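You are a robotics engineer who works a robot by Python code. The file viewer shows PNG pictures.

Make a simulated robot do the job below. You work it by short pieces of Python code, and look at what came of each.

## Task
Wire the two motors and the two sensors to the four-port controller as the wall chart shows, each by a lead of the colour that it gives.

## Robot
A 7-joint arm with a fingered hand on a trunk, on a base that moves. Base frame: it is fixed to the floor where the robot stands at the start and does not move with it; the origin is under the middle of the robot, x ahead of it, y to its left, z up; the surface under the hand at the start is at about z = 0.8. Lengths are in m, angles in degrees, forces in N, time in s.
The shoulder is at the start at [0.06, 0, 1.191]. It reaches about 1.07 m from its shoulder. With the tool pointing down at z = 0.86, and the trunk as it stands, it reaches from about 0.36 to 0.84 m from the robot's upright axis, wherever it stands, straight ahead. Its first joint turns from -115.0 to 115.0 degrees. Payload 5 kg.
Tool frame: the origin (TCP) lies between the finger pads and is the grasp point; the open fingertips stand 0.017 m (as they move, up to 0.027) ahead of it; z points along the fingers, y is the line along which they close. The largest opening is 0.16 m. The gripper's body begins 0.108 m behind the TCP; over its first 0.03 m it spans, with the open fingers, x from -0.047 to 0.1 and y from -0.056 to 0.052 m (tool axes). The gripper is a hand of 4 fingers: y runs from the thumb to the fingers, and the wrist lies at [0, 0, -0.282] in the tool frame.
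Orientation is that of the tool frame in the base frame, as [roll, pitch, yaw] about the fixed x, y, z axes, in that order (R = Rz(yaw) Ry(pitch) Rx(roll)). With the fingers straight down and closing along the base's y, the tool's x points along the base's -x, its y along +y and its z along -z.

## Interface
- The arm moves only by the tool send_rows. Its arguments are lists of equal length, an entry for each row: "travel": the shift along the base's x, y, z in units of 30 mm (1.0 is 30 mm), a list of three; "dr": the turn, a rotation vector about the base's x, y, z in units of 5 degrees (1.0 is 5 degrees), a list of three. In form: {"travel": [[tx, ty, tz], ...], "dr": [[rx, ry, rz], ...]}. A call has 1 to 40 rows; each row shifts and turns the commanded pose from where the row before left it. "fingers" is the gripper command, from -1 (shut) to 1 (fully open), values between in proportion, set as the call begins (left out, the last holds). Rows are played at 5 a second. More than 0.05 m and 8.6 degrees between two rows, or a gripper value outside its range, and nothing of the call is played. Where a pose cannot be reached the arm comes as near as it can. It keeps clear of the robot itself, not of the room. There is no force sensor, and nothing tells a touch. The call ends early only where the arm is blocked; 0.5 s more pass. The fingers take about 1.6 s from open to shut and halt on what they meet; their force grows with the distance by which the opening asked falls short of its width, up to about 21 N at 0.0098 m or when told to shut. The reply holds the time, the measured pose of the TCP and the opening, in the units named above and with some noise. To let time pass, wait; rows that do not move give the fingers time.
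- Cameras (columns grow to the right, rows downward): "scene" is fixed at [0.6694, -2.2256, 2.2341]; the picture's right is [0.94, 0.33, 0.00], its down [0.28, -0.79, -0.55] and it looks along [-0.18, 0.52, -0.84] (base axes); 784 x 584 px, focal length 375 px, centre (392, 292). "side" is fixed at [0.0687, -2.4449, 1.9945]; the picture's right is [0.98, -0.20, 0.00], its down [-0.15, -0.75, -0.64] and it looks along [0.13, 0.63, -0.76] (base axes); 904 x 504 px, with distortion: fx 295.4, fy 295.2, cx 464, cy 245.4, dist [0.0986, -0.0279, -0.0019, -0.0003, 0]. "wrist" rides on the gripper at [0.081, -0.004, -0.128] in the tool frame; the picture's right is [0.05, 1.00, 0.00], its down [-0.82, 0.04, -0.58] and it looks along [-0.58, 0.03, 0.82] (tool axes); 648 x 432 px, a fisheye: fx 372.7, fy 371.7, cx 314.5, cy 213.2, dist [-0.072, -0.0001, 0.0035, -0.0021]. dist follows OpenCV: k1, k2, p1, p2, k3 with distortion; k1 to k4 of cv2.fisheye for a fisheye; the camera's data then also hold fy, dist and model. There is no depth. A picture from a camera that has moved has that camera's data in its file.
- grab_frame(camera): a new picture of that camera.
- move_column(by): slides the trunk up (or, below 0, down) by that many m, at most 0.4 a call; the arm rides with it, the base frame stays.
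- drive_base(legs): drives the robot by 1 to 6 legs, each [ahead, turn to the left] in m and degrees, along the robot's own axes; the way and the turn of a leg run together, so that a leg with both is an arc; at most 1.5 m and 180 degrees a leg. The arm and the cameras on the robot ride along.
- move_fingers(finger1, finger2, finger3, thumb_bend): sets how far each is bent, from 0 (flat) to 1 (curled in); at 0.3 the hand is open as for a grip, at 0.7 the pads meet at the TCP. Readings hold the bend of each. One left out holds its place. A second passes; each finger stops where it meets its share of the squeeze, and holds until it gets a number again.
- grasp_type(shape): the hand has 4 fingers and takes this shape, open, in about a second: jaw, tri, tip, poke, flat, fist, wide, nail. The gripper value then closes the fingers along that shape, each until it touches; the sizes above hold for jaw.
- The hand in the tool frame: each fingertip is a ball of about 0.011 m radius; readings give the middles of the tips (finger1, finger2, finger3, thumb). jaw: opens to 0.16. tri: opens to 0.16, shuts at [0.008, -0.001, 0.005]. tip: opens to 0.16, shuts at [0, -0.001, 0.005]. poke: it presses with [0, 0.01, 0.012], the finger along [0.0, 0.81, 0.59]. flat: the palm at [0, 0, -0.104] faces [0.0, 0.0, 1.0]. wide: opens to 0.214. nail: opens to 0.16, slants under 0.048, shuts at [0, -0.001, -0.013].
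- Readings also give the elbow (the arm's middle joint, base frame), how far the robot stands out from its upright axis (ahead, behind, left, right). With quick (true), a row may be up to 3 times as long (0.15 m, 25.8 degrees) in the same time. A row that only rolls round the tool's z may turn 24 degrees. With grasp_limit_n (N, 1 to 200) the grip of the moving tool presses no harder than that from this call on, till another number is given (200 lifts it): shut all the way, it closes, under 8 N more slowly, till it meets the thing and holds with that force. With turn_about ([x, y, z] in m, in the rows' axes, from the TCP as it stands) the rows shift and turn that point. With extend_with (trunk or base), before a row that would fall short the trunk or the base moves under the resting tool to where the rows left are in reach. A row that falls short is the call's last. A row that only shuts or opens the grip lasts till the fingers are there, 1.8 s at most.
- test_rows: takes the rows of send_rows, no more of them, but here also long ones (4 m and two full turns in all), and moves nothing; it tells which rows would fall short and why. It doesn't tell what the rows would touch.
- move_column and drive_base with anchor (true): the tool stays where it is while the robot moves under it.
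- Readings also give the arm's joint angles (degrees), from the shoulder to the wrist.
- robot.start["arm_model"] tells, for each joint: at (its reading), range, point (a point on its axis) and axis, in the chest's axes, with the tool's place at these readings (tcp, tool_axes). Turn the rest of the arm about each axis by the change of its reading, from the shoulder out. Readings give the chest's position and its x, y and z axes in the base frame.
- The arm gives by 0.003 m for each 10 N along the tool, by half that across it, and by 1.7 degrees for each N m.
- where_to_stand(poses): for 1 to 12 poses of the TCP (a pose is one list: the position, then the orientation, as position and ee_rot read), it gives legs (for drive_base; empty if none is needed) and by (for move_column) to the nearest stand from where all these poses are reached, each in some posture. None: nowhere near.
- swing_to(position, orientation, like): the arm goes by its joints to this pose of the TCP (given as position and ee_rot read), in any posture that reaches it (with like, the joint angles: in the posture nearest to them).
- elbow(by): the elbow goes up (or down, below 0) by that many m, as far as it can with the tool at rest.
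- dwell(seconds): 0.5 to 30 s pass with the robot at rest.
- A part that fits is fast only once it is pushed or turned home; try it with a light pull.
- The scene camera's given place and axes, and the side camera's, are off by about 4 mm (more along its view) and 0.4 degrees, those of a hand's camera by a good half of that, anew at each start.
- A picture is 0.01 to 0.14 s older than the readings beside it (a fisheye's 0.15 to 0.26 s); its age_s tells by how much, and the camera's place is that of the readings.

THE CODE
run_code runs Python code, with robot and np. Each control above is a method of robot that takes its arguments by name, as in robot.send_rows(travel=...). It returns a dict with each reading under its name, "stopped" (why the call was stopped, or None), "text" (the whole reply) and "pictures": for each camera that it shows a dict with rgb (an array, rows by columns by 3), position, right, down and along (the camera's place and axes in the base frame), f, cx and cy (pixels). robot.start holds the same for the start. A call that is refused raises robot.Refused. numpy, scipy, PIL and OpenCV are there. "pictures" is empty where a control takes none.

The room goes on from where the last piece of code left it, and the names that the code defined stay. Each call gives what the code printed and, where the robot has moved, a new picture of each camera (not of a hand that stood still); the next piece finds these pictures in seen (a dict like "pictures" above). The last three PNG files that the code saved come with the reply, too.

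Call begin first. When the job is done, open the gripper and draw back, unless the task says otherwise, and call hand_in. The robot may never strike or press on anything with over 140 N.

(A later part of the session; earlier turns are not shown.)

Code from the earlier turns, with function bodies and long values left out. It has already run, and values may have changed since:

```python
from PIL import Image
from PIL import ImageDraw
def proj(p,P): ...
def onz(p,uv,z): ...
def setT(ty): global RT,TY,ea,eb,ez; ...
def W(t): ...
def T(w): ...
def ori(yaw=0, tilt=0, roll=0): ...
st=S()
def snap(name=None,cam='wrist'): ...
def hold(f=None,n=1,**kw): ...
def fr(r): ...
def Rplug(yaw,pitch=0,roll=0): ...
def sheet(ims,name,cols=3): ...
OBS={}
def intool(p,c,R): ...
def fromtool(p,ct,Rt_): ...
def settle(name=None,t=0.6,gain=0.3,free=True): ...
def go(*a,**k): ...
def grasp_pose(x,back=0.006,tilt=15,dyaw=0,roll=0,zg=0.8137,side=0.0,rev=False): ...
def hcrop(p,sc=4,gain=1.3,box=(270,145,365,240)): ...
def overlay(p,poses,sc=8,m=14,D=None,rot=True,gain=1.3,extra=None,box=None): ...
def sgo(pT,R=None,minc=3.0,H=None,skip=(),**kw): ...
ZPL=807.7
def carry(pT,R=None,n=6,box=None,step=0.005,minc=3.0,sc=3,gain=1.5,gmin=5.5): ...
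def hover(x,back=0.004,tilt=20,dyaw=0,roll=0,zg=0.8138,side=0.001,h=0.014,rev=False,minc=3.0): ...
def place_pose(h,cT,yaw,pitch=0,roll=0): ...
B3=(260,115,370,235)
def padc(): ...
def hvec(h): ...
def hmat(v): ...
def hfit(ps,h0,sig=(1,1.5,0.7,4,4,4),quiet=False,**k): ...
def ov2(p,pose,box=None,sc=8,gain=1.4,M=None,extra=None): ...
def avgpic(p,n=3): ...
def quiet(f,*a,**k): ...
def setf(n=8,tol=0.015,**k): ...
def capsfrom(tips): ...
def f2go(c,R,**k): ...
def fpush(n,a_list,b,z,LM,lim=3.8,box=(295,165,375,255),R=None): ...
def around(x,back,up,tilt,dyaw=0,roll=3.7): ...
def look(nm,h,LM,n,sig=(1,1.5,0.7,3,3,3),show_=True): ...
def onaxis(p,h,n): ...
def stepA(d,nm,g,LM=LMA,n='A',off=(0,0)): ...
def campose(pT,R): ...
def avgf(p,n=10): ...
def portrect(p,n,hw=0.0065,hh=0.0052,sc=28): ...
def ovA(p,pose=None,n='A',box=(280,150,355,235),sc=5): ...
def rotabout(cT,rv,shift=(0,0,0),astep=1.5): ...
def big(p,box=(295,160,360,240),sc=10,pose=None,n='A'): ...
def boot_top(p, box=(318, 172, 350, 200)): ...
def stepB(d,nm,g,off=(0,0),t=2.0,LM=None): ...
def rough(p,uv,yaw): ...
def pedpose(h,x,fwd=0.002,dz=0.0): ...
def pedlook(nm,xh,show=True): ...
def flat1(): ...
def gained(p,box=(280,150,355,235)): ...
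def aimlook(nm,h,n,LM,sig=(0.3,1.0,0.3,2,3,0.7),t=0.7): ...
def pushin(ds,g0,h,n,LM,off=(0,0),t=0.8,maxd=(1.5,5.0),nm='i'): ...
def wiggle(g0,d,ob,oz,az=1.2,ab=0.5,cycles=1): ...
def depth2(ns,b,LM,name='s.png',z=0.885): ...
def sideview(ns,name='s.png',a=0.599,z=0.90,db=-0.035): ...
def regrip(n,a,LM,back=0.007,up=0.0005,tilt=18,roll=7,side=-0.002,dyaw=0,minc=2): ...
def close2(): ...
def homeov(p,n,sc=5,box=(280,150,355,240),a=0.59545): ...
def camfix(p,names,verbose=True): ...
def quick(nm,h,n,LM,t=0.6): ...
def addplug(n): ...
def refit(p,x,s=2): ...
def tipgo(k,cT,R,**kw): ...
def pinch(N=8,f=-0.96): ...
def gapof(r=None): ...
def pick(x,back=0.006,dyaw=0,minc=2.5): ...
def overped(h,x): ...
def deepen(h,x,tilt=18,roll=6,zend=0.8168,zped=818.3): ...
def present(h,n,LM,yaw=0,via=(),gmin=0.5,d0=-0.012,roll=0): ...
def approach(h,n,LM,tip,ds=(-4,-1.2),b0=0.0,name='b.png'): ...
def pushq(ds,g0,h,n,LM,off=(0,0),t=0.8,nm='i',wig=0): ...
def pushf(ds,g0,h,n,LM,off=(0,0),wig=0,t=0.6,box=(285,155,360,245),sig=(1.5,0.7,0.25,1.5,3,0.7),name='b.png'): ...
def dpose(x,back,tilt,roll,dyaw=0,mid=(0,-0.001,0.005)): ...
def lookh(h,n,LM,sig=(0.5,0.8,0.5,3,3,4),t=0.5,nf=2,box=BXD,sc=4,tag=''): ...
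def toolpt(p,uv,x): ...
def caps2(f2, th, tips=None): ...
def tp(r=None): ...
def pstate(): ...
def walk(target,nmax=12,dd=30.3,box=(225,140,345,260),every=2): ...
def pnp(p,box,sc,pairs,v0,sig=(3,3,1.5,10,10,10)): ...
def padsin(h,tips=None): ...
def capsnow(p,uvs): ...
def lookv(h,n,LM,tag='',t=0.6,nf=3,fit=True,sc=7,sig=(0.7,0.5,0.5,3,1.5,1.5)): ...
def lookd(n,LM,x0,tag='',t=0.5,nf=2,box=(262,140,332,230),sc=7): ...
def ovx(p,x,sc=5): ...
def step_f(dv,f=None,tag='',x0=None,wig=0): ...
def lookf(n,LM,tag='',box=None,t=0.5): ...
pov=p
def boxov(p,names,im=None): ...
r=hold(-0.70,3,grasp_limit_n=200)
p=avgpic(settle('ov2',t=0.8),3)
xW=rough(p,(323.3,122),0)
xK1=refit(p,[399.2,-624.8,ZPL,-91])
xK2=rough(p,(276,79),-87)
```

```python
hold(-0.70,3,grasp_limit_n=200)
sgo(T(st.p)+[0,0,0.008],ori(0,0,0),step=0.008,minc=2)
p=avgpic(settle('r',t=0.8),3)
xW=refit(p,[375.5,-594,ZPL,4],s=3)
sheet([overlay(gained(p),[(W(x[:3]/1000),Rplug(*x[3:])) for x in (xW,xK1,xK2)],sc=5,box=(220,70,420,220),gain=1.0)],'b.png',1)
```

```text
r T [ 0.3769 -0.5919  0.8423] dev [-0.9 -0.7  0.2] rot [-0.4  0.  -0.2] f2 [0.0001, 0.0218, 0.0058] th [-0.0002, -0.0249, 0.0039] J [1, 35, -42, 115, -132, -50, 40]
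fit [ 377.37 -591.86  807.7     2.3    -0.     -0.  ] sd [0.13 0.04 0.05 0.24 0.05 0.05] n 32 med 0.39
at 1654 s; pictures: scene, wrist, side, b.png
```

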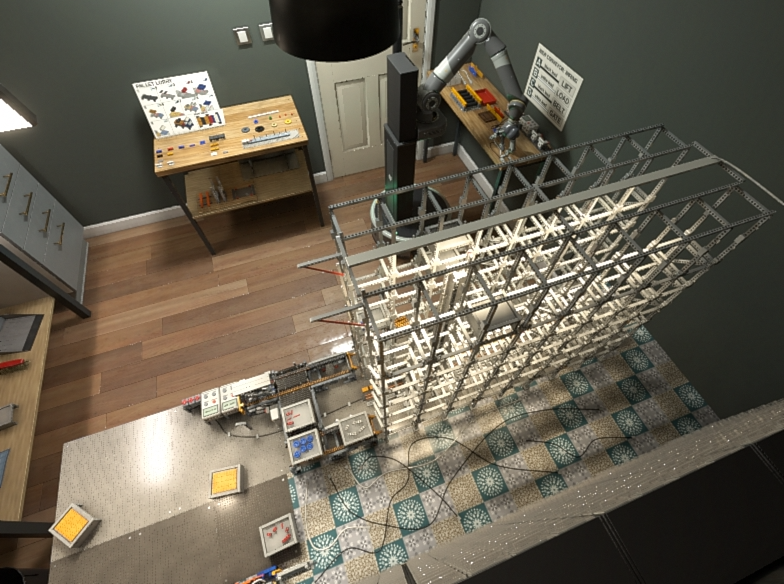

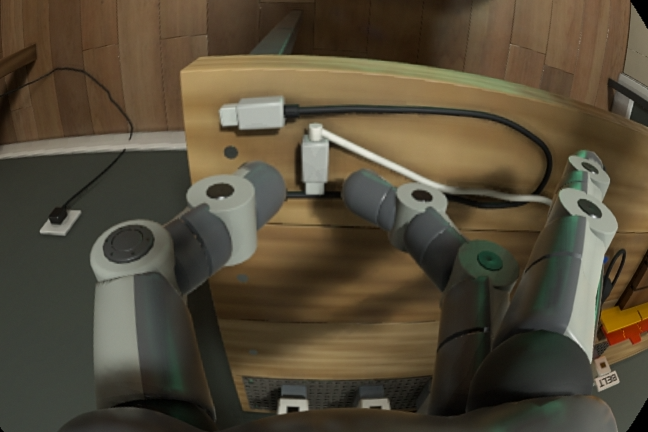

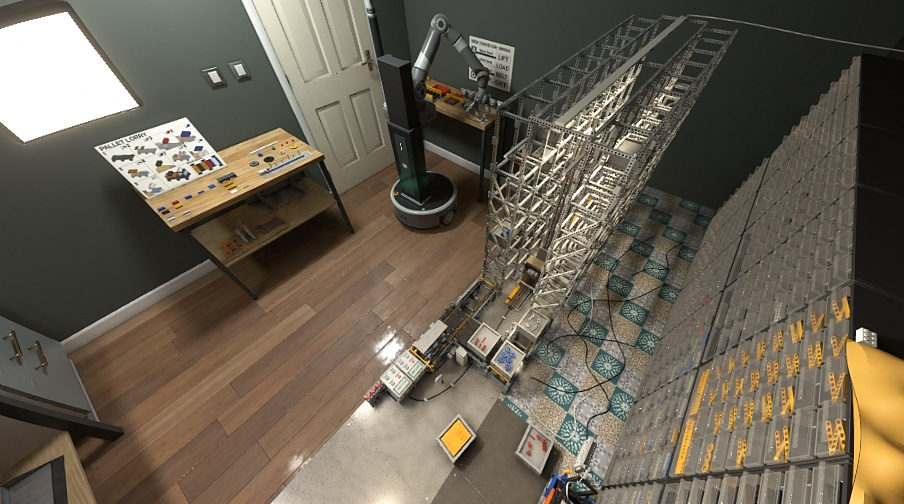

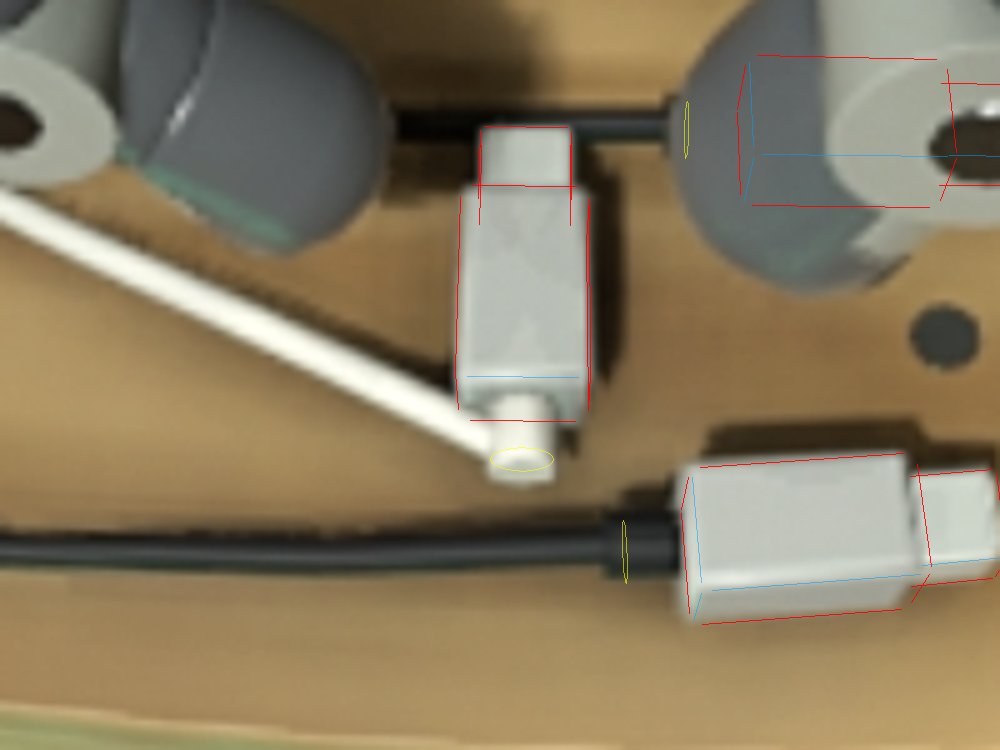

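```python
def pick2(x,back=0.004,dyaw=0,minc=2.5,zg=0.8129,N=7,f=-0.70):
    hold(f,3,grasp_limit_n=N)
    x,p=hover(x,back=back,tilt=0,zg=0.8135,dyaw=dyaw,minc=minc)
    g,R=grasp_pose(x,back=back,tilt=0,dyaw=dyaw,zg=zg,side=0.001)
    sgo(g+[0,0,0.004],R,step=0.004,minc=-2.5); p=quiet(settle,'d1',gain=0); e=T(p['meas']-st.p)
    x=refit(p,x,s=1.5); g,R=grasp_pose(x,back=back,tilt=0,dyaw=dyaw,zg=zg,side=0.001)
    sgo(g-np.clip(e*0.7,-0.001,0.001),R,step=0.002,minc=-3); p=settle('dn',gain=0); x=refit(p,x,s=1.5)
    h0=intool(p,W(x[:3]/1000),Rplug(*x[3:])); print('before',np.round(hvec(h0),1)); ims=[hcrop(gained(p),4,1.0,B3)]
    pinch(N); p=quiet(settle,'g0',gain=0); ims.append(hcrop(gained(p),4,1.0,B3))
    if gapof()<5.5: print('MISSED'); sheet(ims,'a.png',4); return None
    ims+=carry(T(st.p)+[0,0,0.016],n=1,box=B3,sc=4,gain=1.5,minc=-3.5)
    if not carry.ok: sheet(ims,'a.png',4); return None
    p=avgpic(quiet(settle,'g1'),2); v=hvec(h0); h=hfit([gained(p)],hmat([v[0],0.5,11.0,0,0,0]),sig=(0.7,1.5,0.4,3,4,2))
    ims.append(ov2(gained(p),fromtool(p,*h),box=B3,sc=4,gain=1.0)); sheet(ims,'a.png',4); return h
h=pick2(xW,back=-0.0015)
```

```text
hov T [ 0.3785 -0.5913  0.8328] dev [-0.6 -0.9  0.6] rot [-0.2 -0.1  0.2] f2 [0.0001, 0.0218, 0.0058] th [-0.0002, -0.0249, 0.0039] J [2, 36, -41, 115, -132, -48, 37]
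fit [ 377.87 -592.29  807.7     2.08   -0.      0.  ] sd [0.14 0.04 0.05 0.23 0.05 0.05] n 31 med 0.25
clear {'f2/table': 3.1, 'th/table': 3.0}
fit [ 377.13 -592.84  807.7     2.14   -0.     -0.  ] sd [0.12 0.04 0.05 0.21 0.05 0.05] n 31 med 0.26
clear {'f2/table': -0.8, 'th/table': -0.9}
dn T [ 0.379  -0.5919  0.819 ] dev [0.  0.4 1.9] rot [ 0.2 -0.  -0.2] f2 [0.0001, 0.0218, 0.0058] th [-0.0002, -0.0249, 0.0039] J [3, 38, -40, 115, -130, -48, 36]
fit [ 376.85 -593.32  807.69    2.95   -0.     -0.  ] sd [0.11 0.04 0.05 0.21 0.05 0.05] n 30 med 0.28
before [ 2.2 -1.4 11.3 -0.1  1.  -0.2]
w 0.0141 bend [0.13, 0.66, 0.16, 0.68] tips [[0.0303, 0.1108, -0.0027], [-0.0004, 0.0191, 0.005], [-0.0307, 0.1081, -0.003], [0.0006, -0.0139, 0.0028]] None
w 0.1131 bend [0.13, 0.66, 0.11, 0.68] tips [[0.0301, 0.1116, -0.003], [-0.0004, 0.0191, 0.005], [-0.0294, 0.1131, -0.0051], [0.0006, -0.0139, 0.0028]] None
clear {'f2/table': 0.0, 'f1/table': 7.5, 'th/table': 0.2}
LOST?
gaps [np.float64(-1.4)] [0.0002 0.0124 0.0036] [ 0.0003 -0.0102  0.0022]
at 1668 s; pictures: scene, wrist, side, a.png
```

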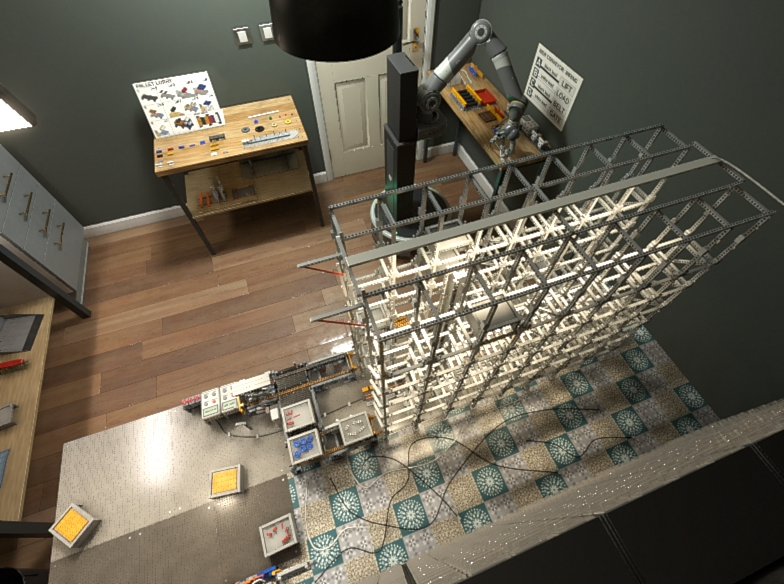

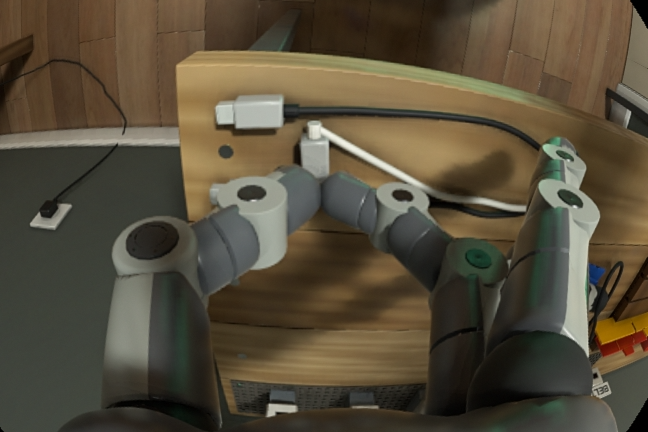

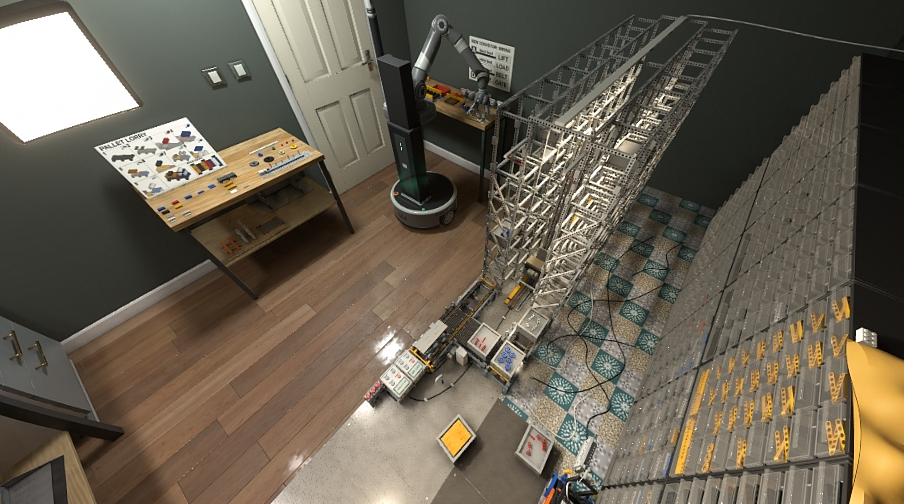

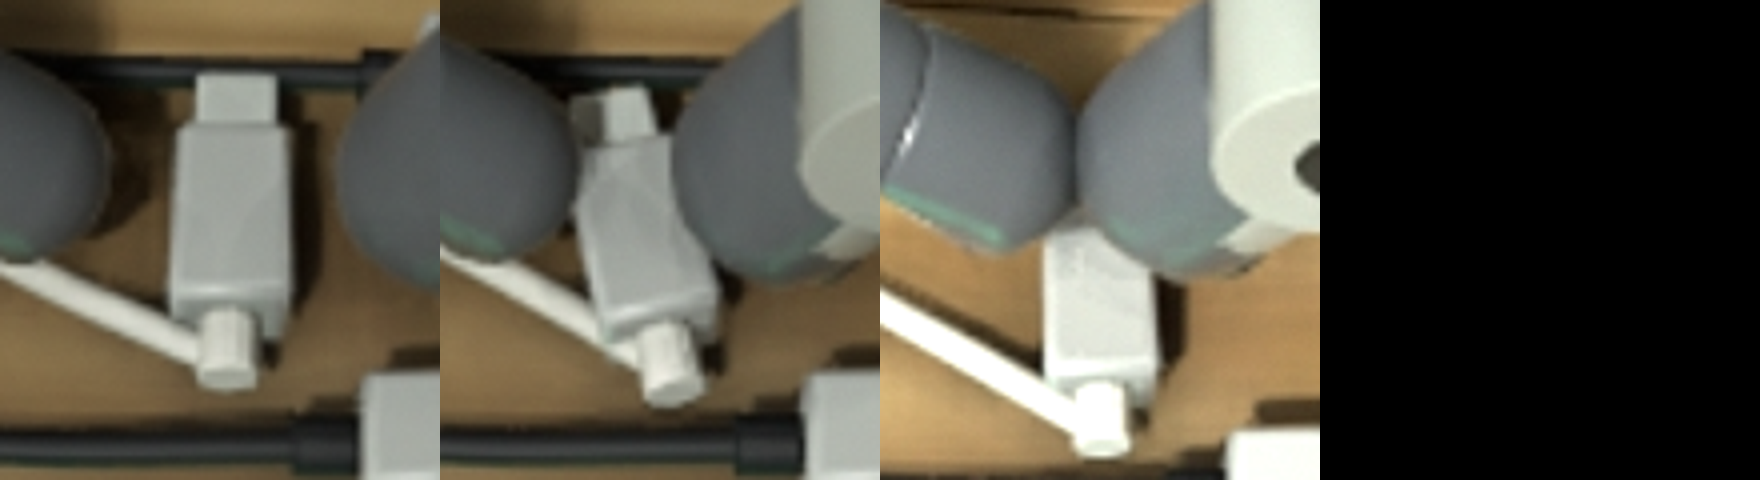

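```python
def pick3(x,back=0.004,dyaw=0,minc=2.5,zg=0.8140,N=7,f=-0.72,side=-0.001,roll=2.5,lift=True):
    hold(f,3,grasp_limit_n=N)
    x,p=hover(x,back=back,tilt=0,zg=0.8135,dyaw=dyaw,minc=minc,side=side,roll=roll)
    g,R=grasp_pose(x,back=back,tilt=0,dyaw=dyaw,zg=zg,side=side,roll=roll)
    sgo(g+[0,0,0.004],R,step=0.004,minc=-2.5); p=quiet(settle,'d1',gain=0); e=T(p['meas']-st.p)
    x=refit(p,x,s=1.5); g,R=grasp_pose(x,back=back,tilt=0,dyaw=dyaw,zg=zg,side=side,roll=roll)
    sgo(g-np.clip(e*0.7,-0.001,0.001),R,step=0.002,minc=-3); p=settle('dn',gain=0); x=refit(p,x,s=1.5)
    h0=intool(p,W(x[:3]/1000),Rplug(*x[3:])); print('before',np.round(hvec(h0),1)); ims=[hcrop(gained(p),4,1.0,B3)]
    pinch(N); p=quiet(settle,'g0',gain=0); ims.append(hcrop(gained(p),4,1.0,B3)); pick3.h0=h0; pick3.p=p
    if gapof()<5.5 or not lift: print('gap',gapof()); sheet(ims,'a.png',4); return None
    return liftit(ims)
def liftit(ims):
    ims+=carry(T(st.p)+[0,0,0.016],n=1,box=B3,sc=4,gain=1.5,minc=-3.5)
    if not carry.ok: sheet(ims,'a.png',4); return None
    p=avgpic(quiet(settle,'g1'),2); v=hvec(pick3.h0); h=hfit([gained(p)],hmat([v[0],0.5,11.0,0,0,-3]),sig=(0.7,1.5,0.4,3,4,2))
    ims.append(ov2(gained(p),fromtool(p,*h),box=B3,sc=4,gain=1.0)); sheet(ims,'a.png',4); return h
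hold(-0.70,3,grasp_limit_n=200); sgo(T(st.p)+[0,0,0.004],step=0.008,minc=2)
p=avgpic(quiet(settle,'r',t=0.8),2); xW=refit(p,xW,s=3)
pick3(xW,back=0.001,lift=False)
```

```text
fit [ 375.49 -591.75  807.7     6.64   -0.      0.01] sd [0.14 0.04 0.05 0.23 0.05 0.05] n 29 med 0.27
hov T [ 0.3745 -0.5934  0.8323] dev [-0.2 -0.6 -0.4] rot [ 0.1  0.  -0.2] f2 [-0.0005, 0.0212, 0.0075] th [-0.0001, -0.0246, 0.0043] J [6, 36, -38, 114, -132, -51, 33]
fit [ 375.4  -591.44  807.7     6.48    0.      0.01] sd [0.13 0.06 0.05 0.31 0.05 0.05] n 20 med 0.3
clear {'th/table': 2.6, 'f2/table': 3.4}
fit [ 374.8  -592.06  807.7     6.48    0.      0.01] sd [0.12 0.05 0.05 0.29 0.05 0.05] n 20 med 0.29
clear {'f2/table': -0.6, 'th/table': -1.4}
dn T [ 0.374  -0.5942  0.8194] dev [-0.6  0.3  1. ] rot [ 0.2 -0.1  0. ] f2 [-0.0005, 0.0218, 0.0056] th [-0.0001, -0.0246, 0.0043] J [7, 37, -37, 114, -131, -50, 31]
fit [ 375.84 -592.3   807.7     7.02    0.      0.  ] sd [0.15 0.06 0.05 0.31 0.05 0.05] n 17 med 0.23
before [-2.   1.1 11.8 -0.1  0.5 -2.7]
w 0.012 bend [0.11, 0.66, 0.14, 0.68] tips [[0.0303, 0.1138, -0.006], [0.0003, 0.0177, 0.0068], [-0.031, 0.1087, -0.0015], [-0.0001, -0.0143, 0.0032]] None
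w 0.1195 bend [0.08, 0.66, 0.12, 0.68] tips [[0.0301, 0.1163, -0.0065], [0.0003, 0.0177, 0.0068], [-0.0297, 0.1126, -0.0034], [-0.0001, -0.0143, 0.0032]] None
gap 8.0
at 1685 s; pictures: scene, wrist, side, a.png
```

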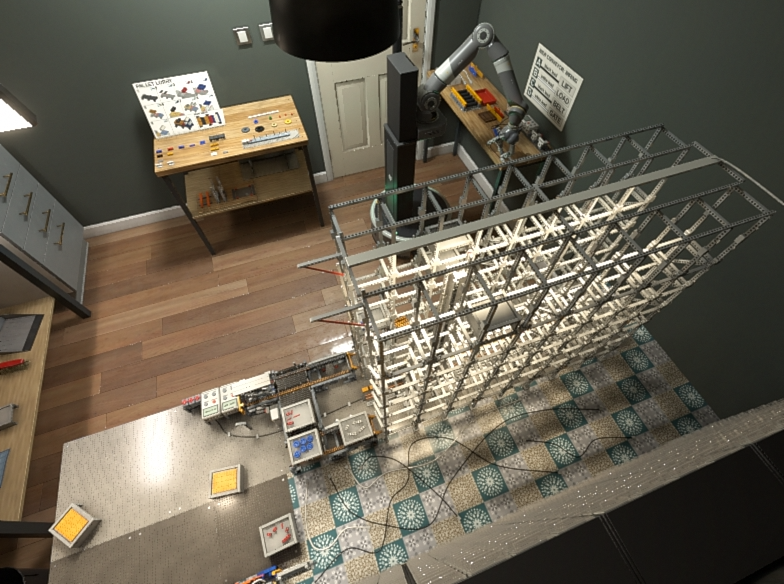

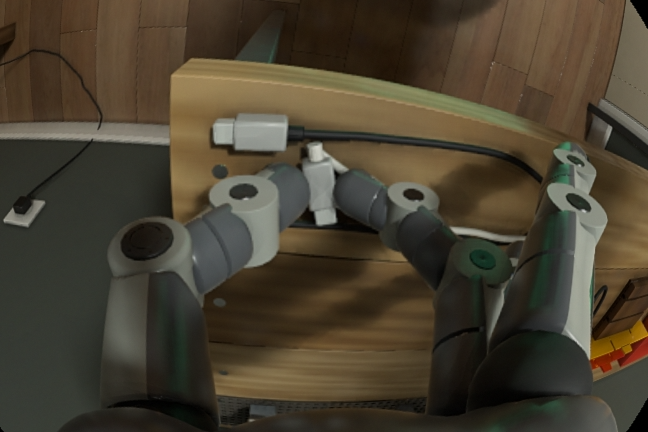

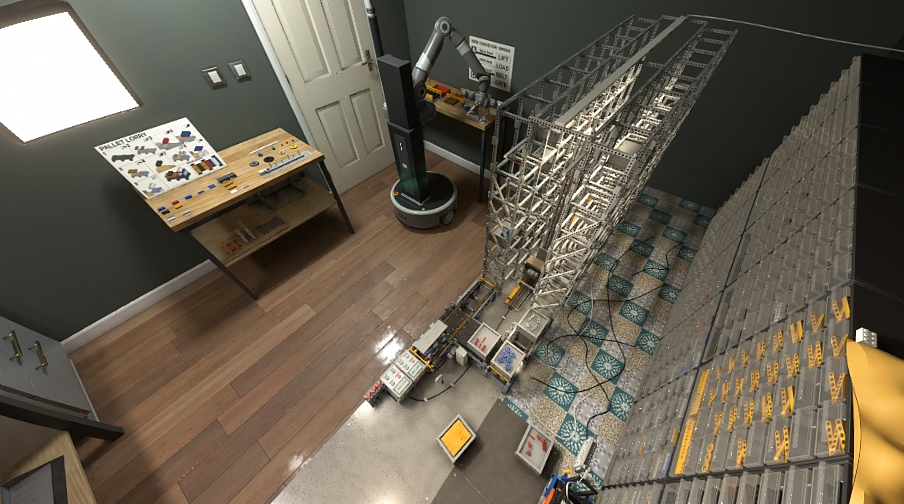

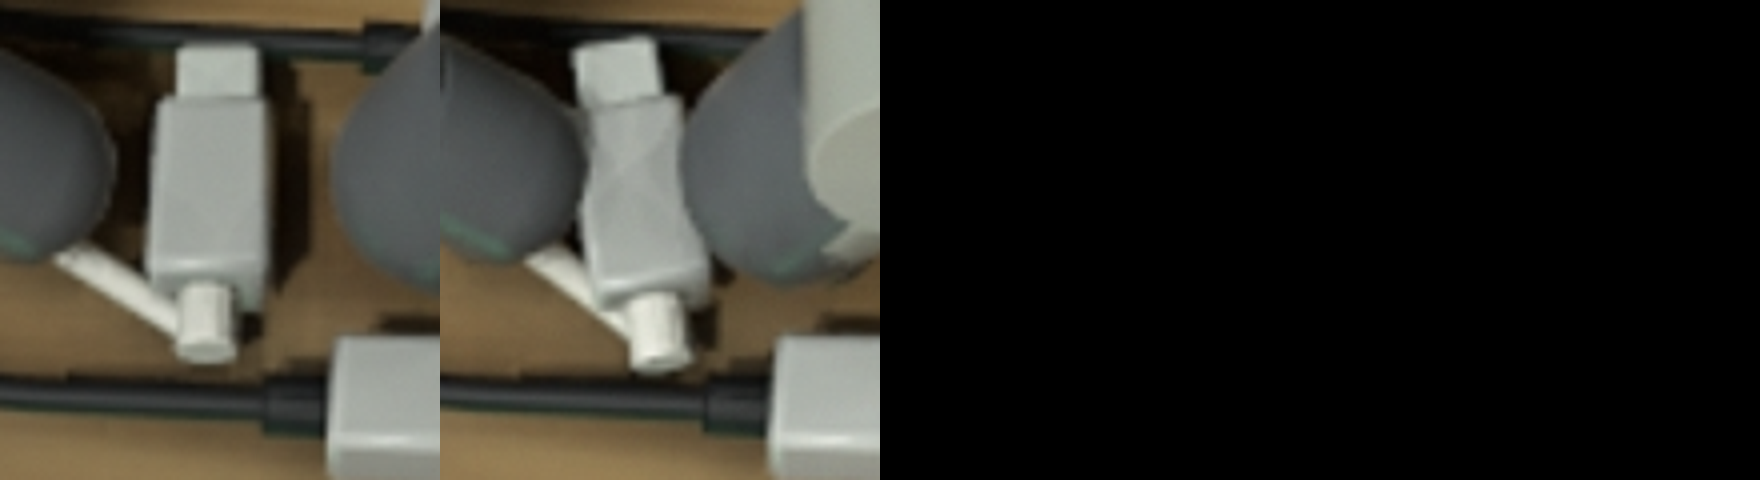

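```python
ims=[]
for dz in (0.001,0.001,0.0015,0.003):
    go(T(st.p)+[0,0,dz],step=0.0007); st.last=robot.dwell(seconds=0.5); print(tp()); ims.append(hcrop(gained(snap()),4,1.0,B3))
    if gapof()<5: break
sheet(ims,'b.png',4)
```

```text
f2 [17.7  6.8] th [-14.3   3.2] dist 32.2 ang 6.4 bend [0.09, 0.66, 0.12, 0.68]
f2 [17.7  6.8] th [-14.3   3.2] dist 32.2 ang 6.4 bend [0.09, 0.67, 0.12, 0.68]
f2 [17.7  6.8] th [-15.3   3.2] dist 33.2 ang 6.2 bend [0.09, 0.67, 0.12, 0.68]
f2 [17.7  6.8] th [-15.3   3.2] dist 33.2 ang 6.2 bend [0.09, 0.67, 0.12, 0.68]
at 1690 s; pictures: scene, wrist, side, b.png
```

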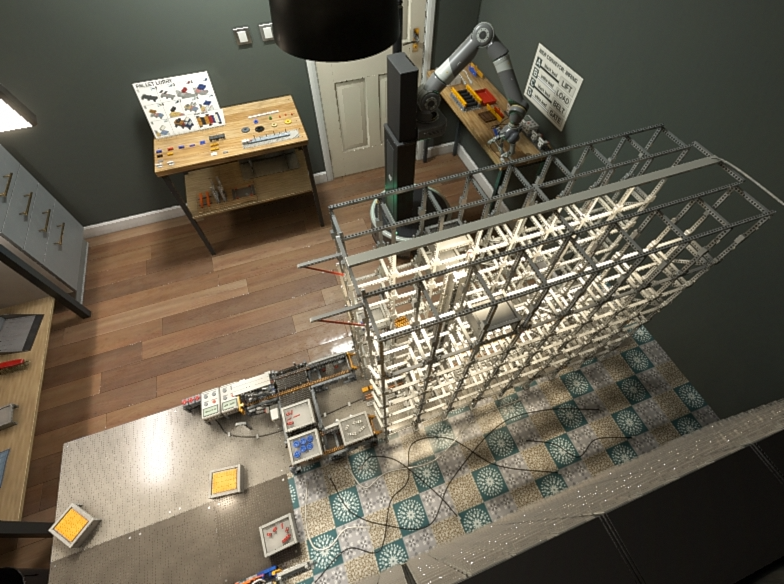

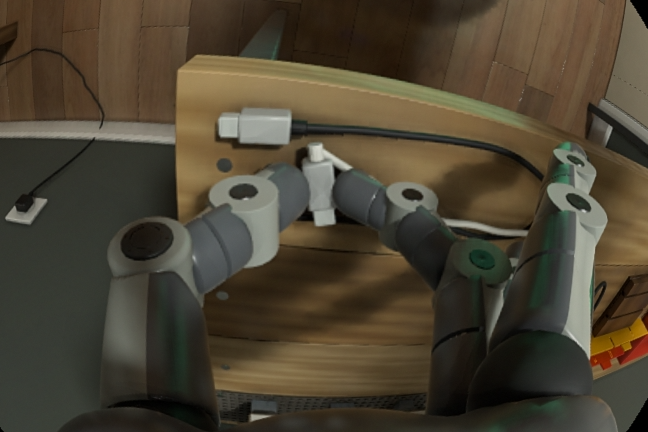

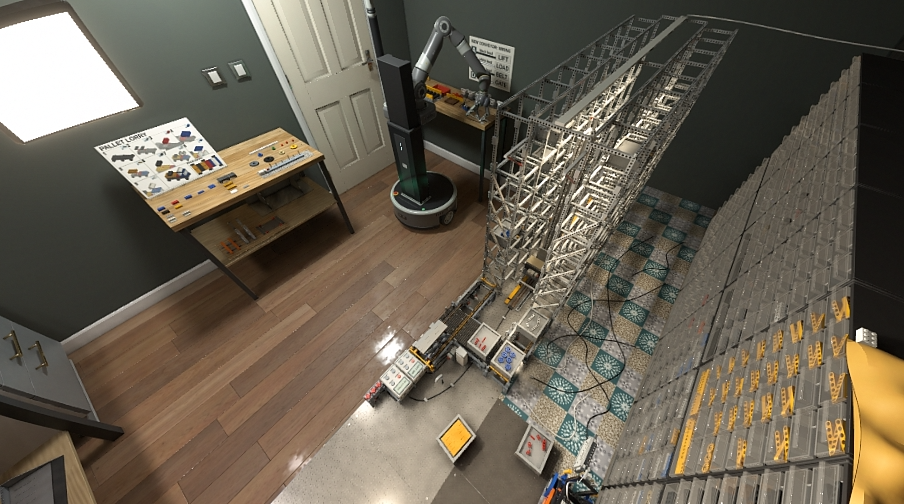

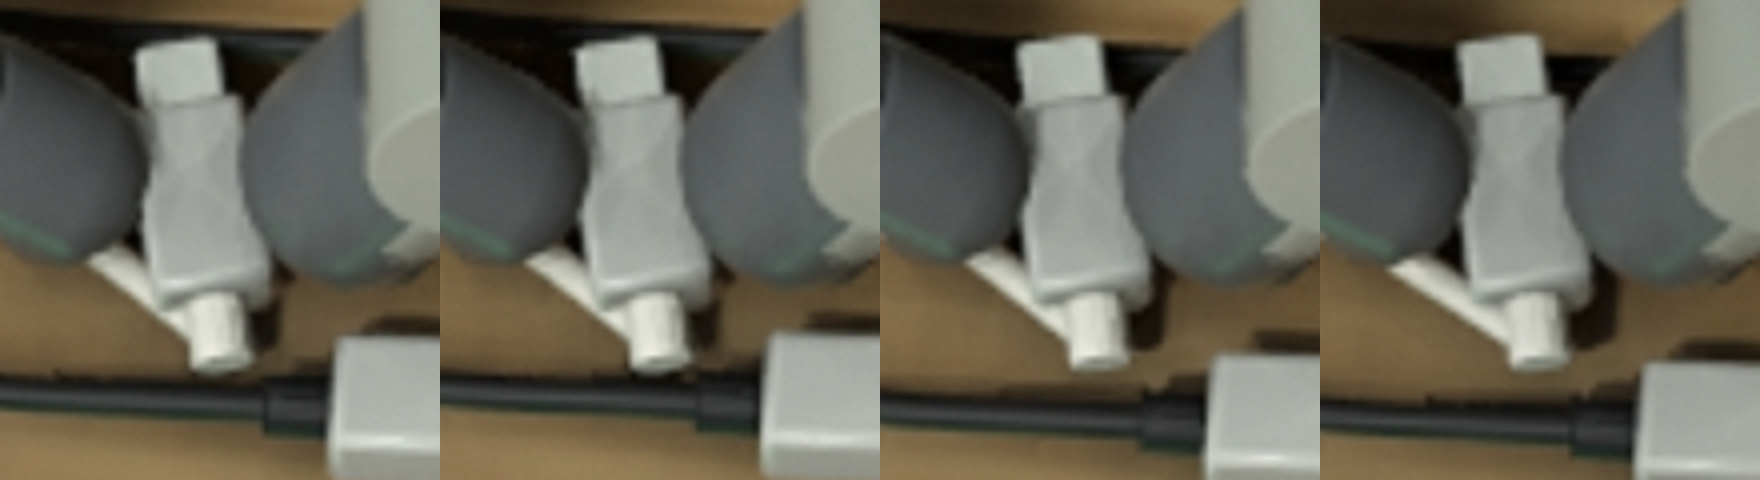

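```python
go(T(st.p)+[0,0,0.012],step=0.002); print(tp())
p=avgpic(quiet(settle,'g1'),2); h=hfit([gained(p)],hmat([-2,1.2,11.3,0,6,-6]),sig=(0.7,1.5,0.4,3,4,3))
sheet([ov2(gained(p),fromtool(p,*h),box=B3,sc=5,gain=1.0)],'a.png',1); print(padsin(h))
```

```text
f2 [17.7  6.8] th [-15.3   3.2] dist 33.2 ang 6.2 bend [0.09, 0.67, 0.12, 0.68]
hand xyz,pitch,yaw,roll [-1.4   0.78 11.26  9.53  0.34 -2.3 ] sd [0.25 0.09 0.36 0.92 0.59 1.24] n 27 med 0.28
[array([-0.8, 16.7,  5.4]), array([ -0.3, -16.4,   7.6])]
at 1692 s; pictures: scene, wrist, side, a.png
```

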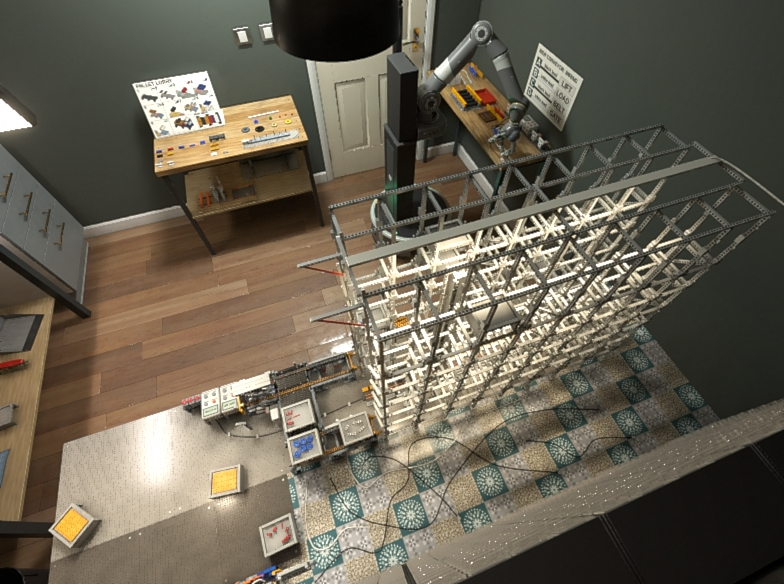

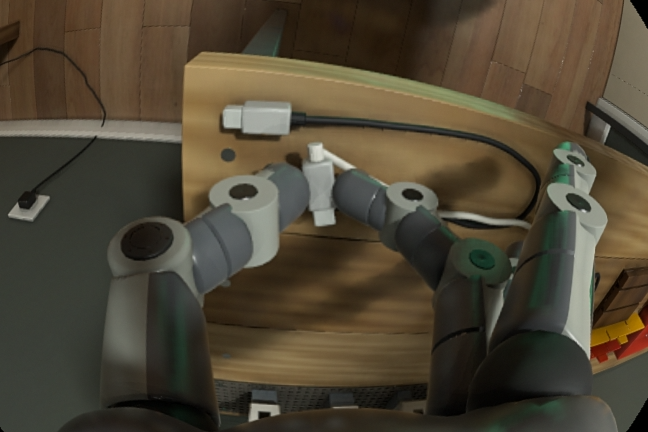

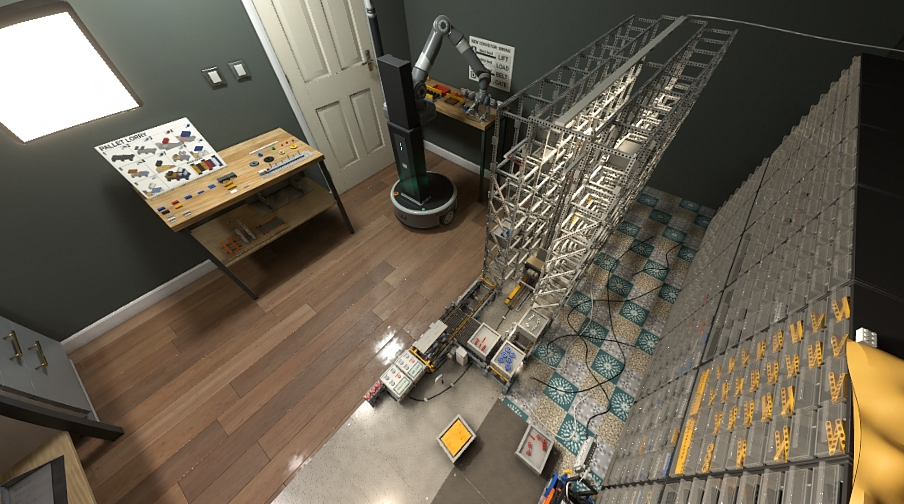

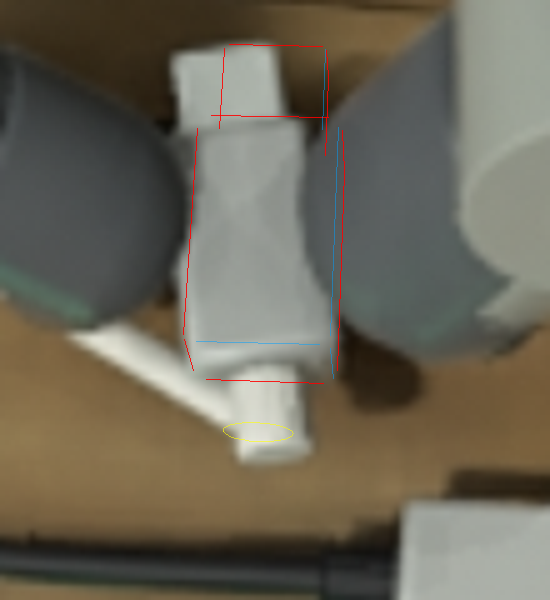

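```python
h=hfit([gained(p)],hmat([-1.4,2.0,11.3,9,9,-4]),sig=(0.7,1.0,0.4,3,3,3))
g,R=place_pose(h,[0.452,-0.600,0.8078+0.022],-80,pitch=0); print(np.round(g,4),np.round(T(R@np.array([0,0,1.])),2))
R=ori(-88,0,2.5); g=np.array([0.452,-0.600,0.842])
ims=carry(g,R,n=5,box=B3,step=0.005)
if carry.ok:
    ims+=carry(np.r_[g[:2],0.8205],n=2,box=B3,step=0.004,minc=-1)
sheet(ims,'b.png',4)
```

```text
hand xyz,pitch,yaw,roll [-0.71  2.22 11.4  14.44 10.65 -2.62] sd [0.23 0.05 0.34 0.88 0.18 0.79] n 44 med 0.19
[ 0.4493 -0.6022  0.8409] [ 0.05  0.26 -0.97]
gaps [np.float64(9.0), np.float64(9.0), np.float64(7.9), np.float64(7.9), np.float64(7.9)] [-0.0001  0.0166  0.006 ] [ 0.0002 -0.0153  0.0032]
clear {'f2/table': 2.2, 'th/table': 1.6}
gaps [np.float64(7.9), np.float64(7.9)] [-0.0001  0.0166  0.006 ] [ 0.0002 -0.0153  0.0032]
at 1706 s; pictures: scene, wrist, side, b.png
```

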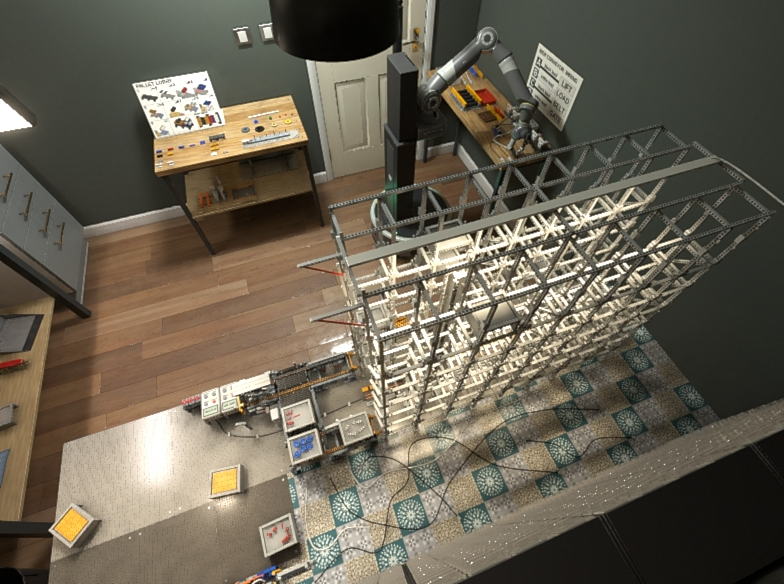

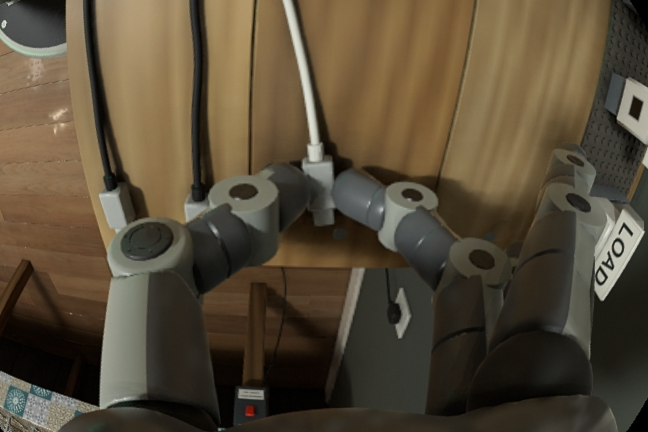

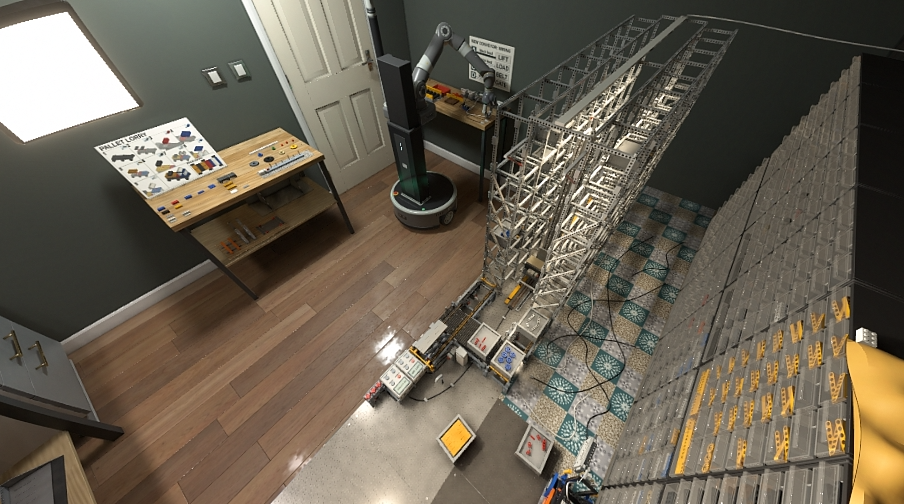

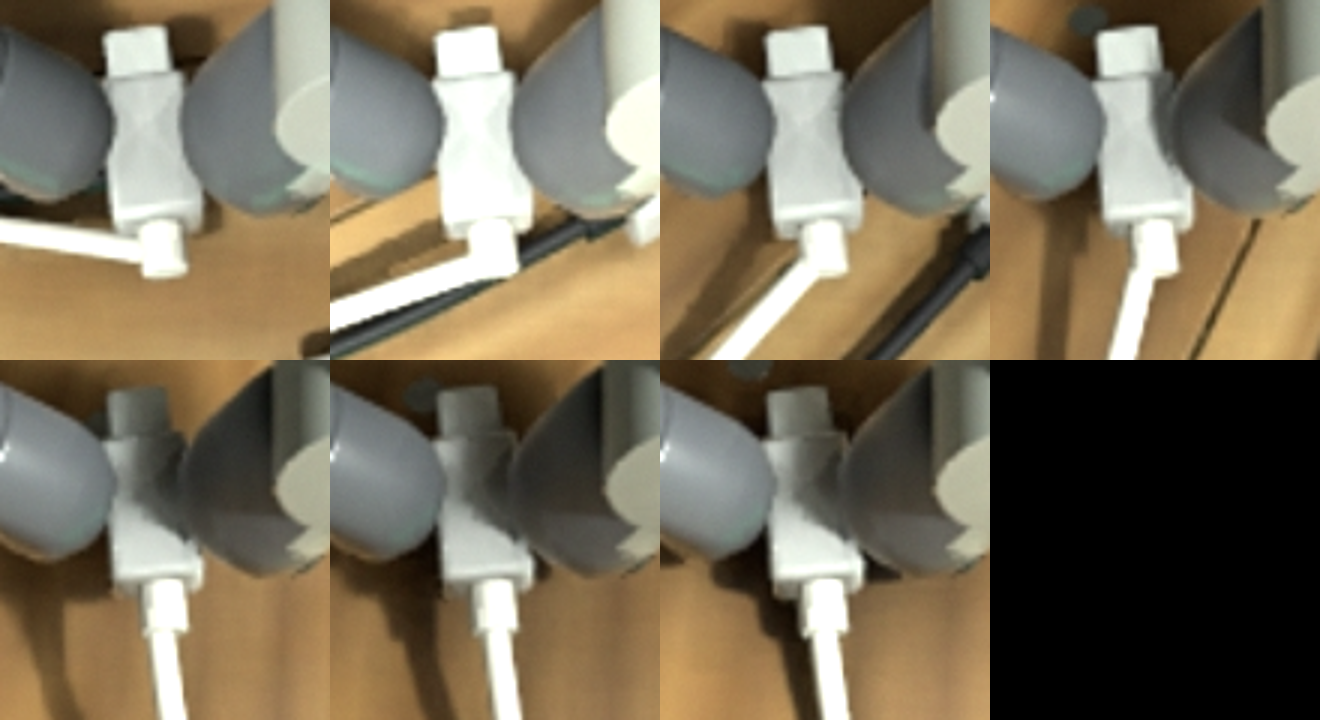

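```python
go(T(st.p)+[0,0,-0.0012],step=0.001)
r=hold(-0.72,3,grasp_limit_n=200); flat1()
sgo(T(st.p)+[0,0,0.016],step=0.006,minc=-1)
p=avgpic(quiet(settle,'r',t=0.8),3); xW=refit(p,[452.5,-601.5,ZPL,-80],s=3)
sheet([overlay(gained(p),[(W(x[:3]/1000),Rplug(*x[3:])) for x in (xW,)],sc=5,box=(260,110,380,230),gain=1.0)],'c.png',1)
pick3(xW,back=0.004,lift=False,side=0.0)
```

```text
w 0.1396 bend [0.0, 0.64, 0.02, 0.64] tips [[0.0299, 0.1258, -0.0165], [0.0005, 0.0212, 0.0062], [-0.0297, 0.1232, -0.0143], [-0.0001, -0.0242, 0.0044]] None
clear {'f2/table': 1.0, 'th/table': -1.2}
Traceback (most recent call last):
  File "code277", line 3, in <module>
    sgo(T(st.p)+[0,0,0.016],step=0.006,minc=-1)
    ~~~^^^^^^^^^^^^^^^^^^^^^^^^^^^^^^^^^^^^^^^^
  File "code45", line 18, in sgo
    if c and min(c.values())<minc: raise RuntimeError('too close')
                                   ^^^^^^^^^^^^^^^^^^^^^^^^^^^^^^^
RuntimeError: too close
at 1711 s; pictures: scene, wrist, side
```

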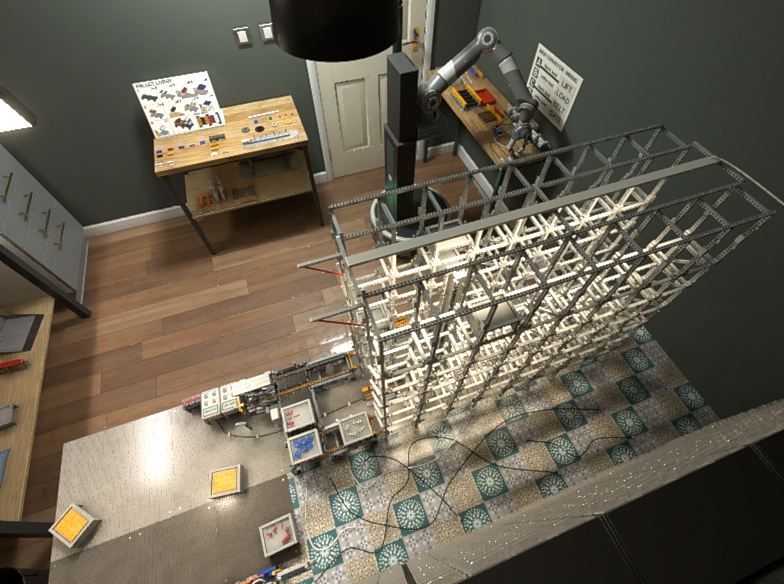

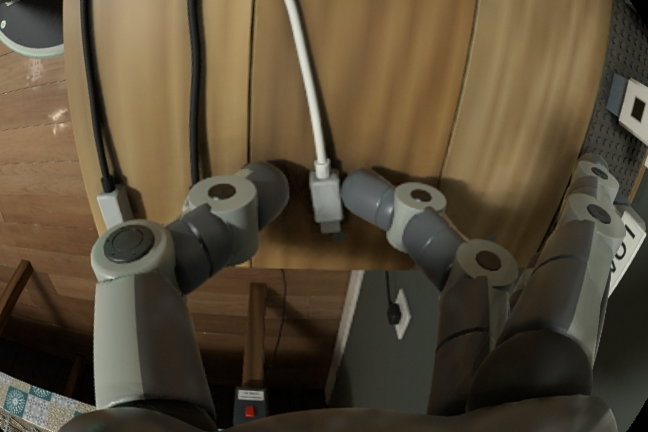

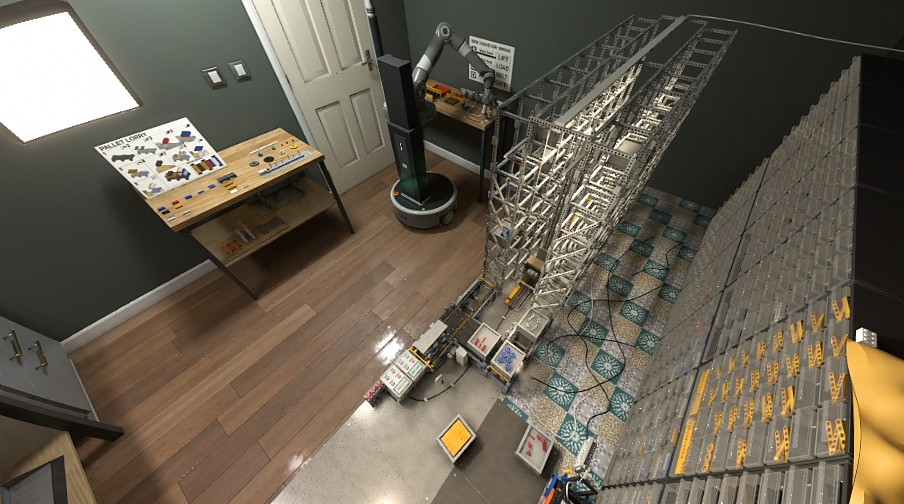

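```python
sgo(T(st.p)+[0,0,0.016],step=0.006,minc=-3)
p=avgpic(quiet(settle,'r',t=0.8),3); xW=refit(p,[456,-609,ZPL,-80],s=3)
sheet([overlay(gained(p),[(W(x[:3]/1000),Rplug(*x[3:])) for x in (xW,)],sc=5,box=(260,110,380,230),gain=1.0)],'c.png',1)
pick3(xW,back=0.004,lift=False,side=0.0)
```

```text
clear {'f2/table': 1.0, 'th/table': -1.2}
fit [ 454.79 -608.81  807.7   -82.35    0.     -0.  ] sd [0.14 0.25 0.05 0.79 0.05 0.05] n 8 med 0.09
hov T [ 0.455  -0.605   0.8325] dev [ 1.9 -0.2 -0. ] rot [ 0.  -0.1 -0. ] f2 [0.0005, 0.0212, 0.0062] th [-0.0001, -0.0242, 0.0044] J [-4, 48, -50, 103, -115, -60, 121]
fit [ 456.   -609.31  807.7   -77.96    0.     -0.  ] sd [0.12 0.21 0.05 0.72 0.05 0.05] n 11 med 0.13
clear {'th/table': 2.5, 'f2/table': 4.7}
fit [ 455.05 -608.99  807.7   -80.81   -0.     -0.  ] sd [0.23 0.2  0.05 1.26 0.05 0.05] n 3 med 0.02
clear {'f2/table': 0.5, 'th/table': -1.7}
dn T [ 0.4539 -0.6051  0.8194] dev [ 0.2 -0.1  1.3] rot [0.  0.1 0.2] f2 [0.0005, 0.0212, 0.0062] th [-0.0001, -0.0242, 0.0044] J [-2, 48, -48, 103, -115, -59, 118]
fit [ 455.74 -608.58  807.7   -76.39    0.      0.  ] sd [0.12 0.15 0.05 0.83 0.05 0.05] n 12 med 0.22
before [-3.7  0.8 11.7 -0.1  4.3 -2.4]
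w 0.0107 bend [0.11, 0.69, 0.12, 0.67] tips [[0.0303, 0.1143, -0.0058], [0.0002, 0.0136, 0.0057], [-0.0302, 0.1128, -0.0049], [-0.0001, -0.0184, 0.0047]] None
w 0.1215 bend [0.09, 0.68, 0.11, 0.67] tips [[0.0299, 0.1151, -0.0061], [0.0002, 0.0136, 0.0057], [-0.0298, 0.1121, -0.0043], [-0.0006, -0.016, 0.0038]] None
gap 5.6
at 1726 s; pictures: scene, wrist, side, c.png, a.png
```

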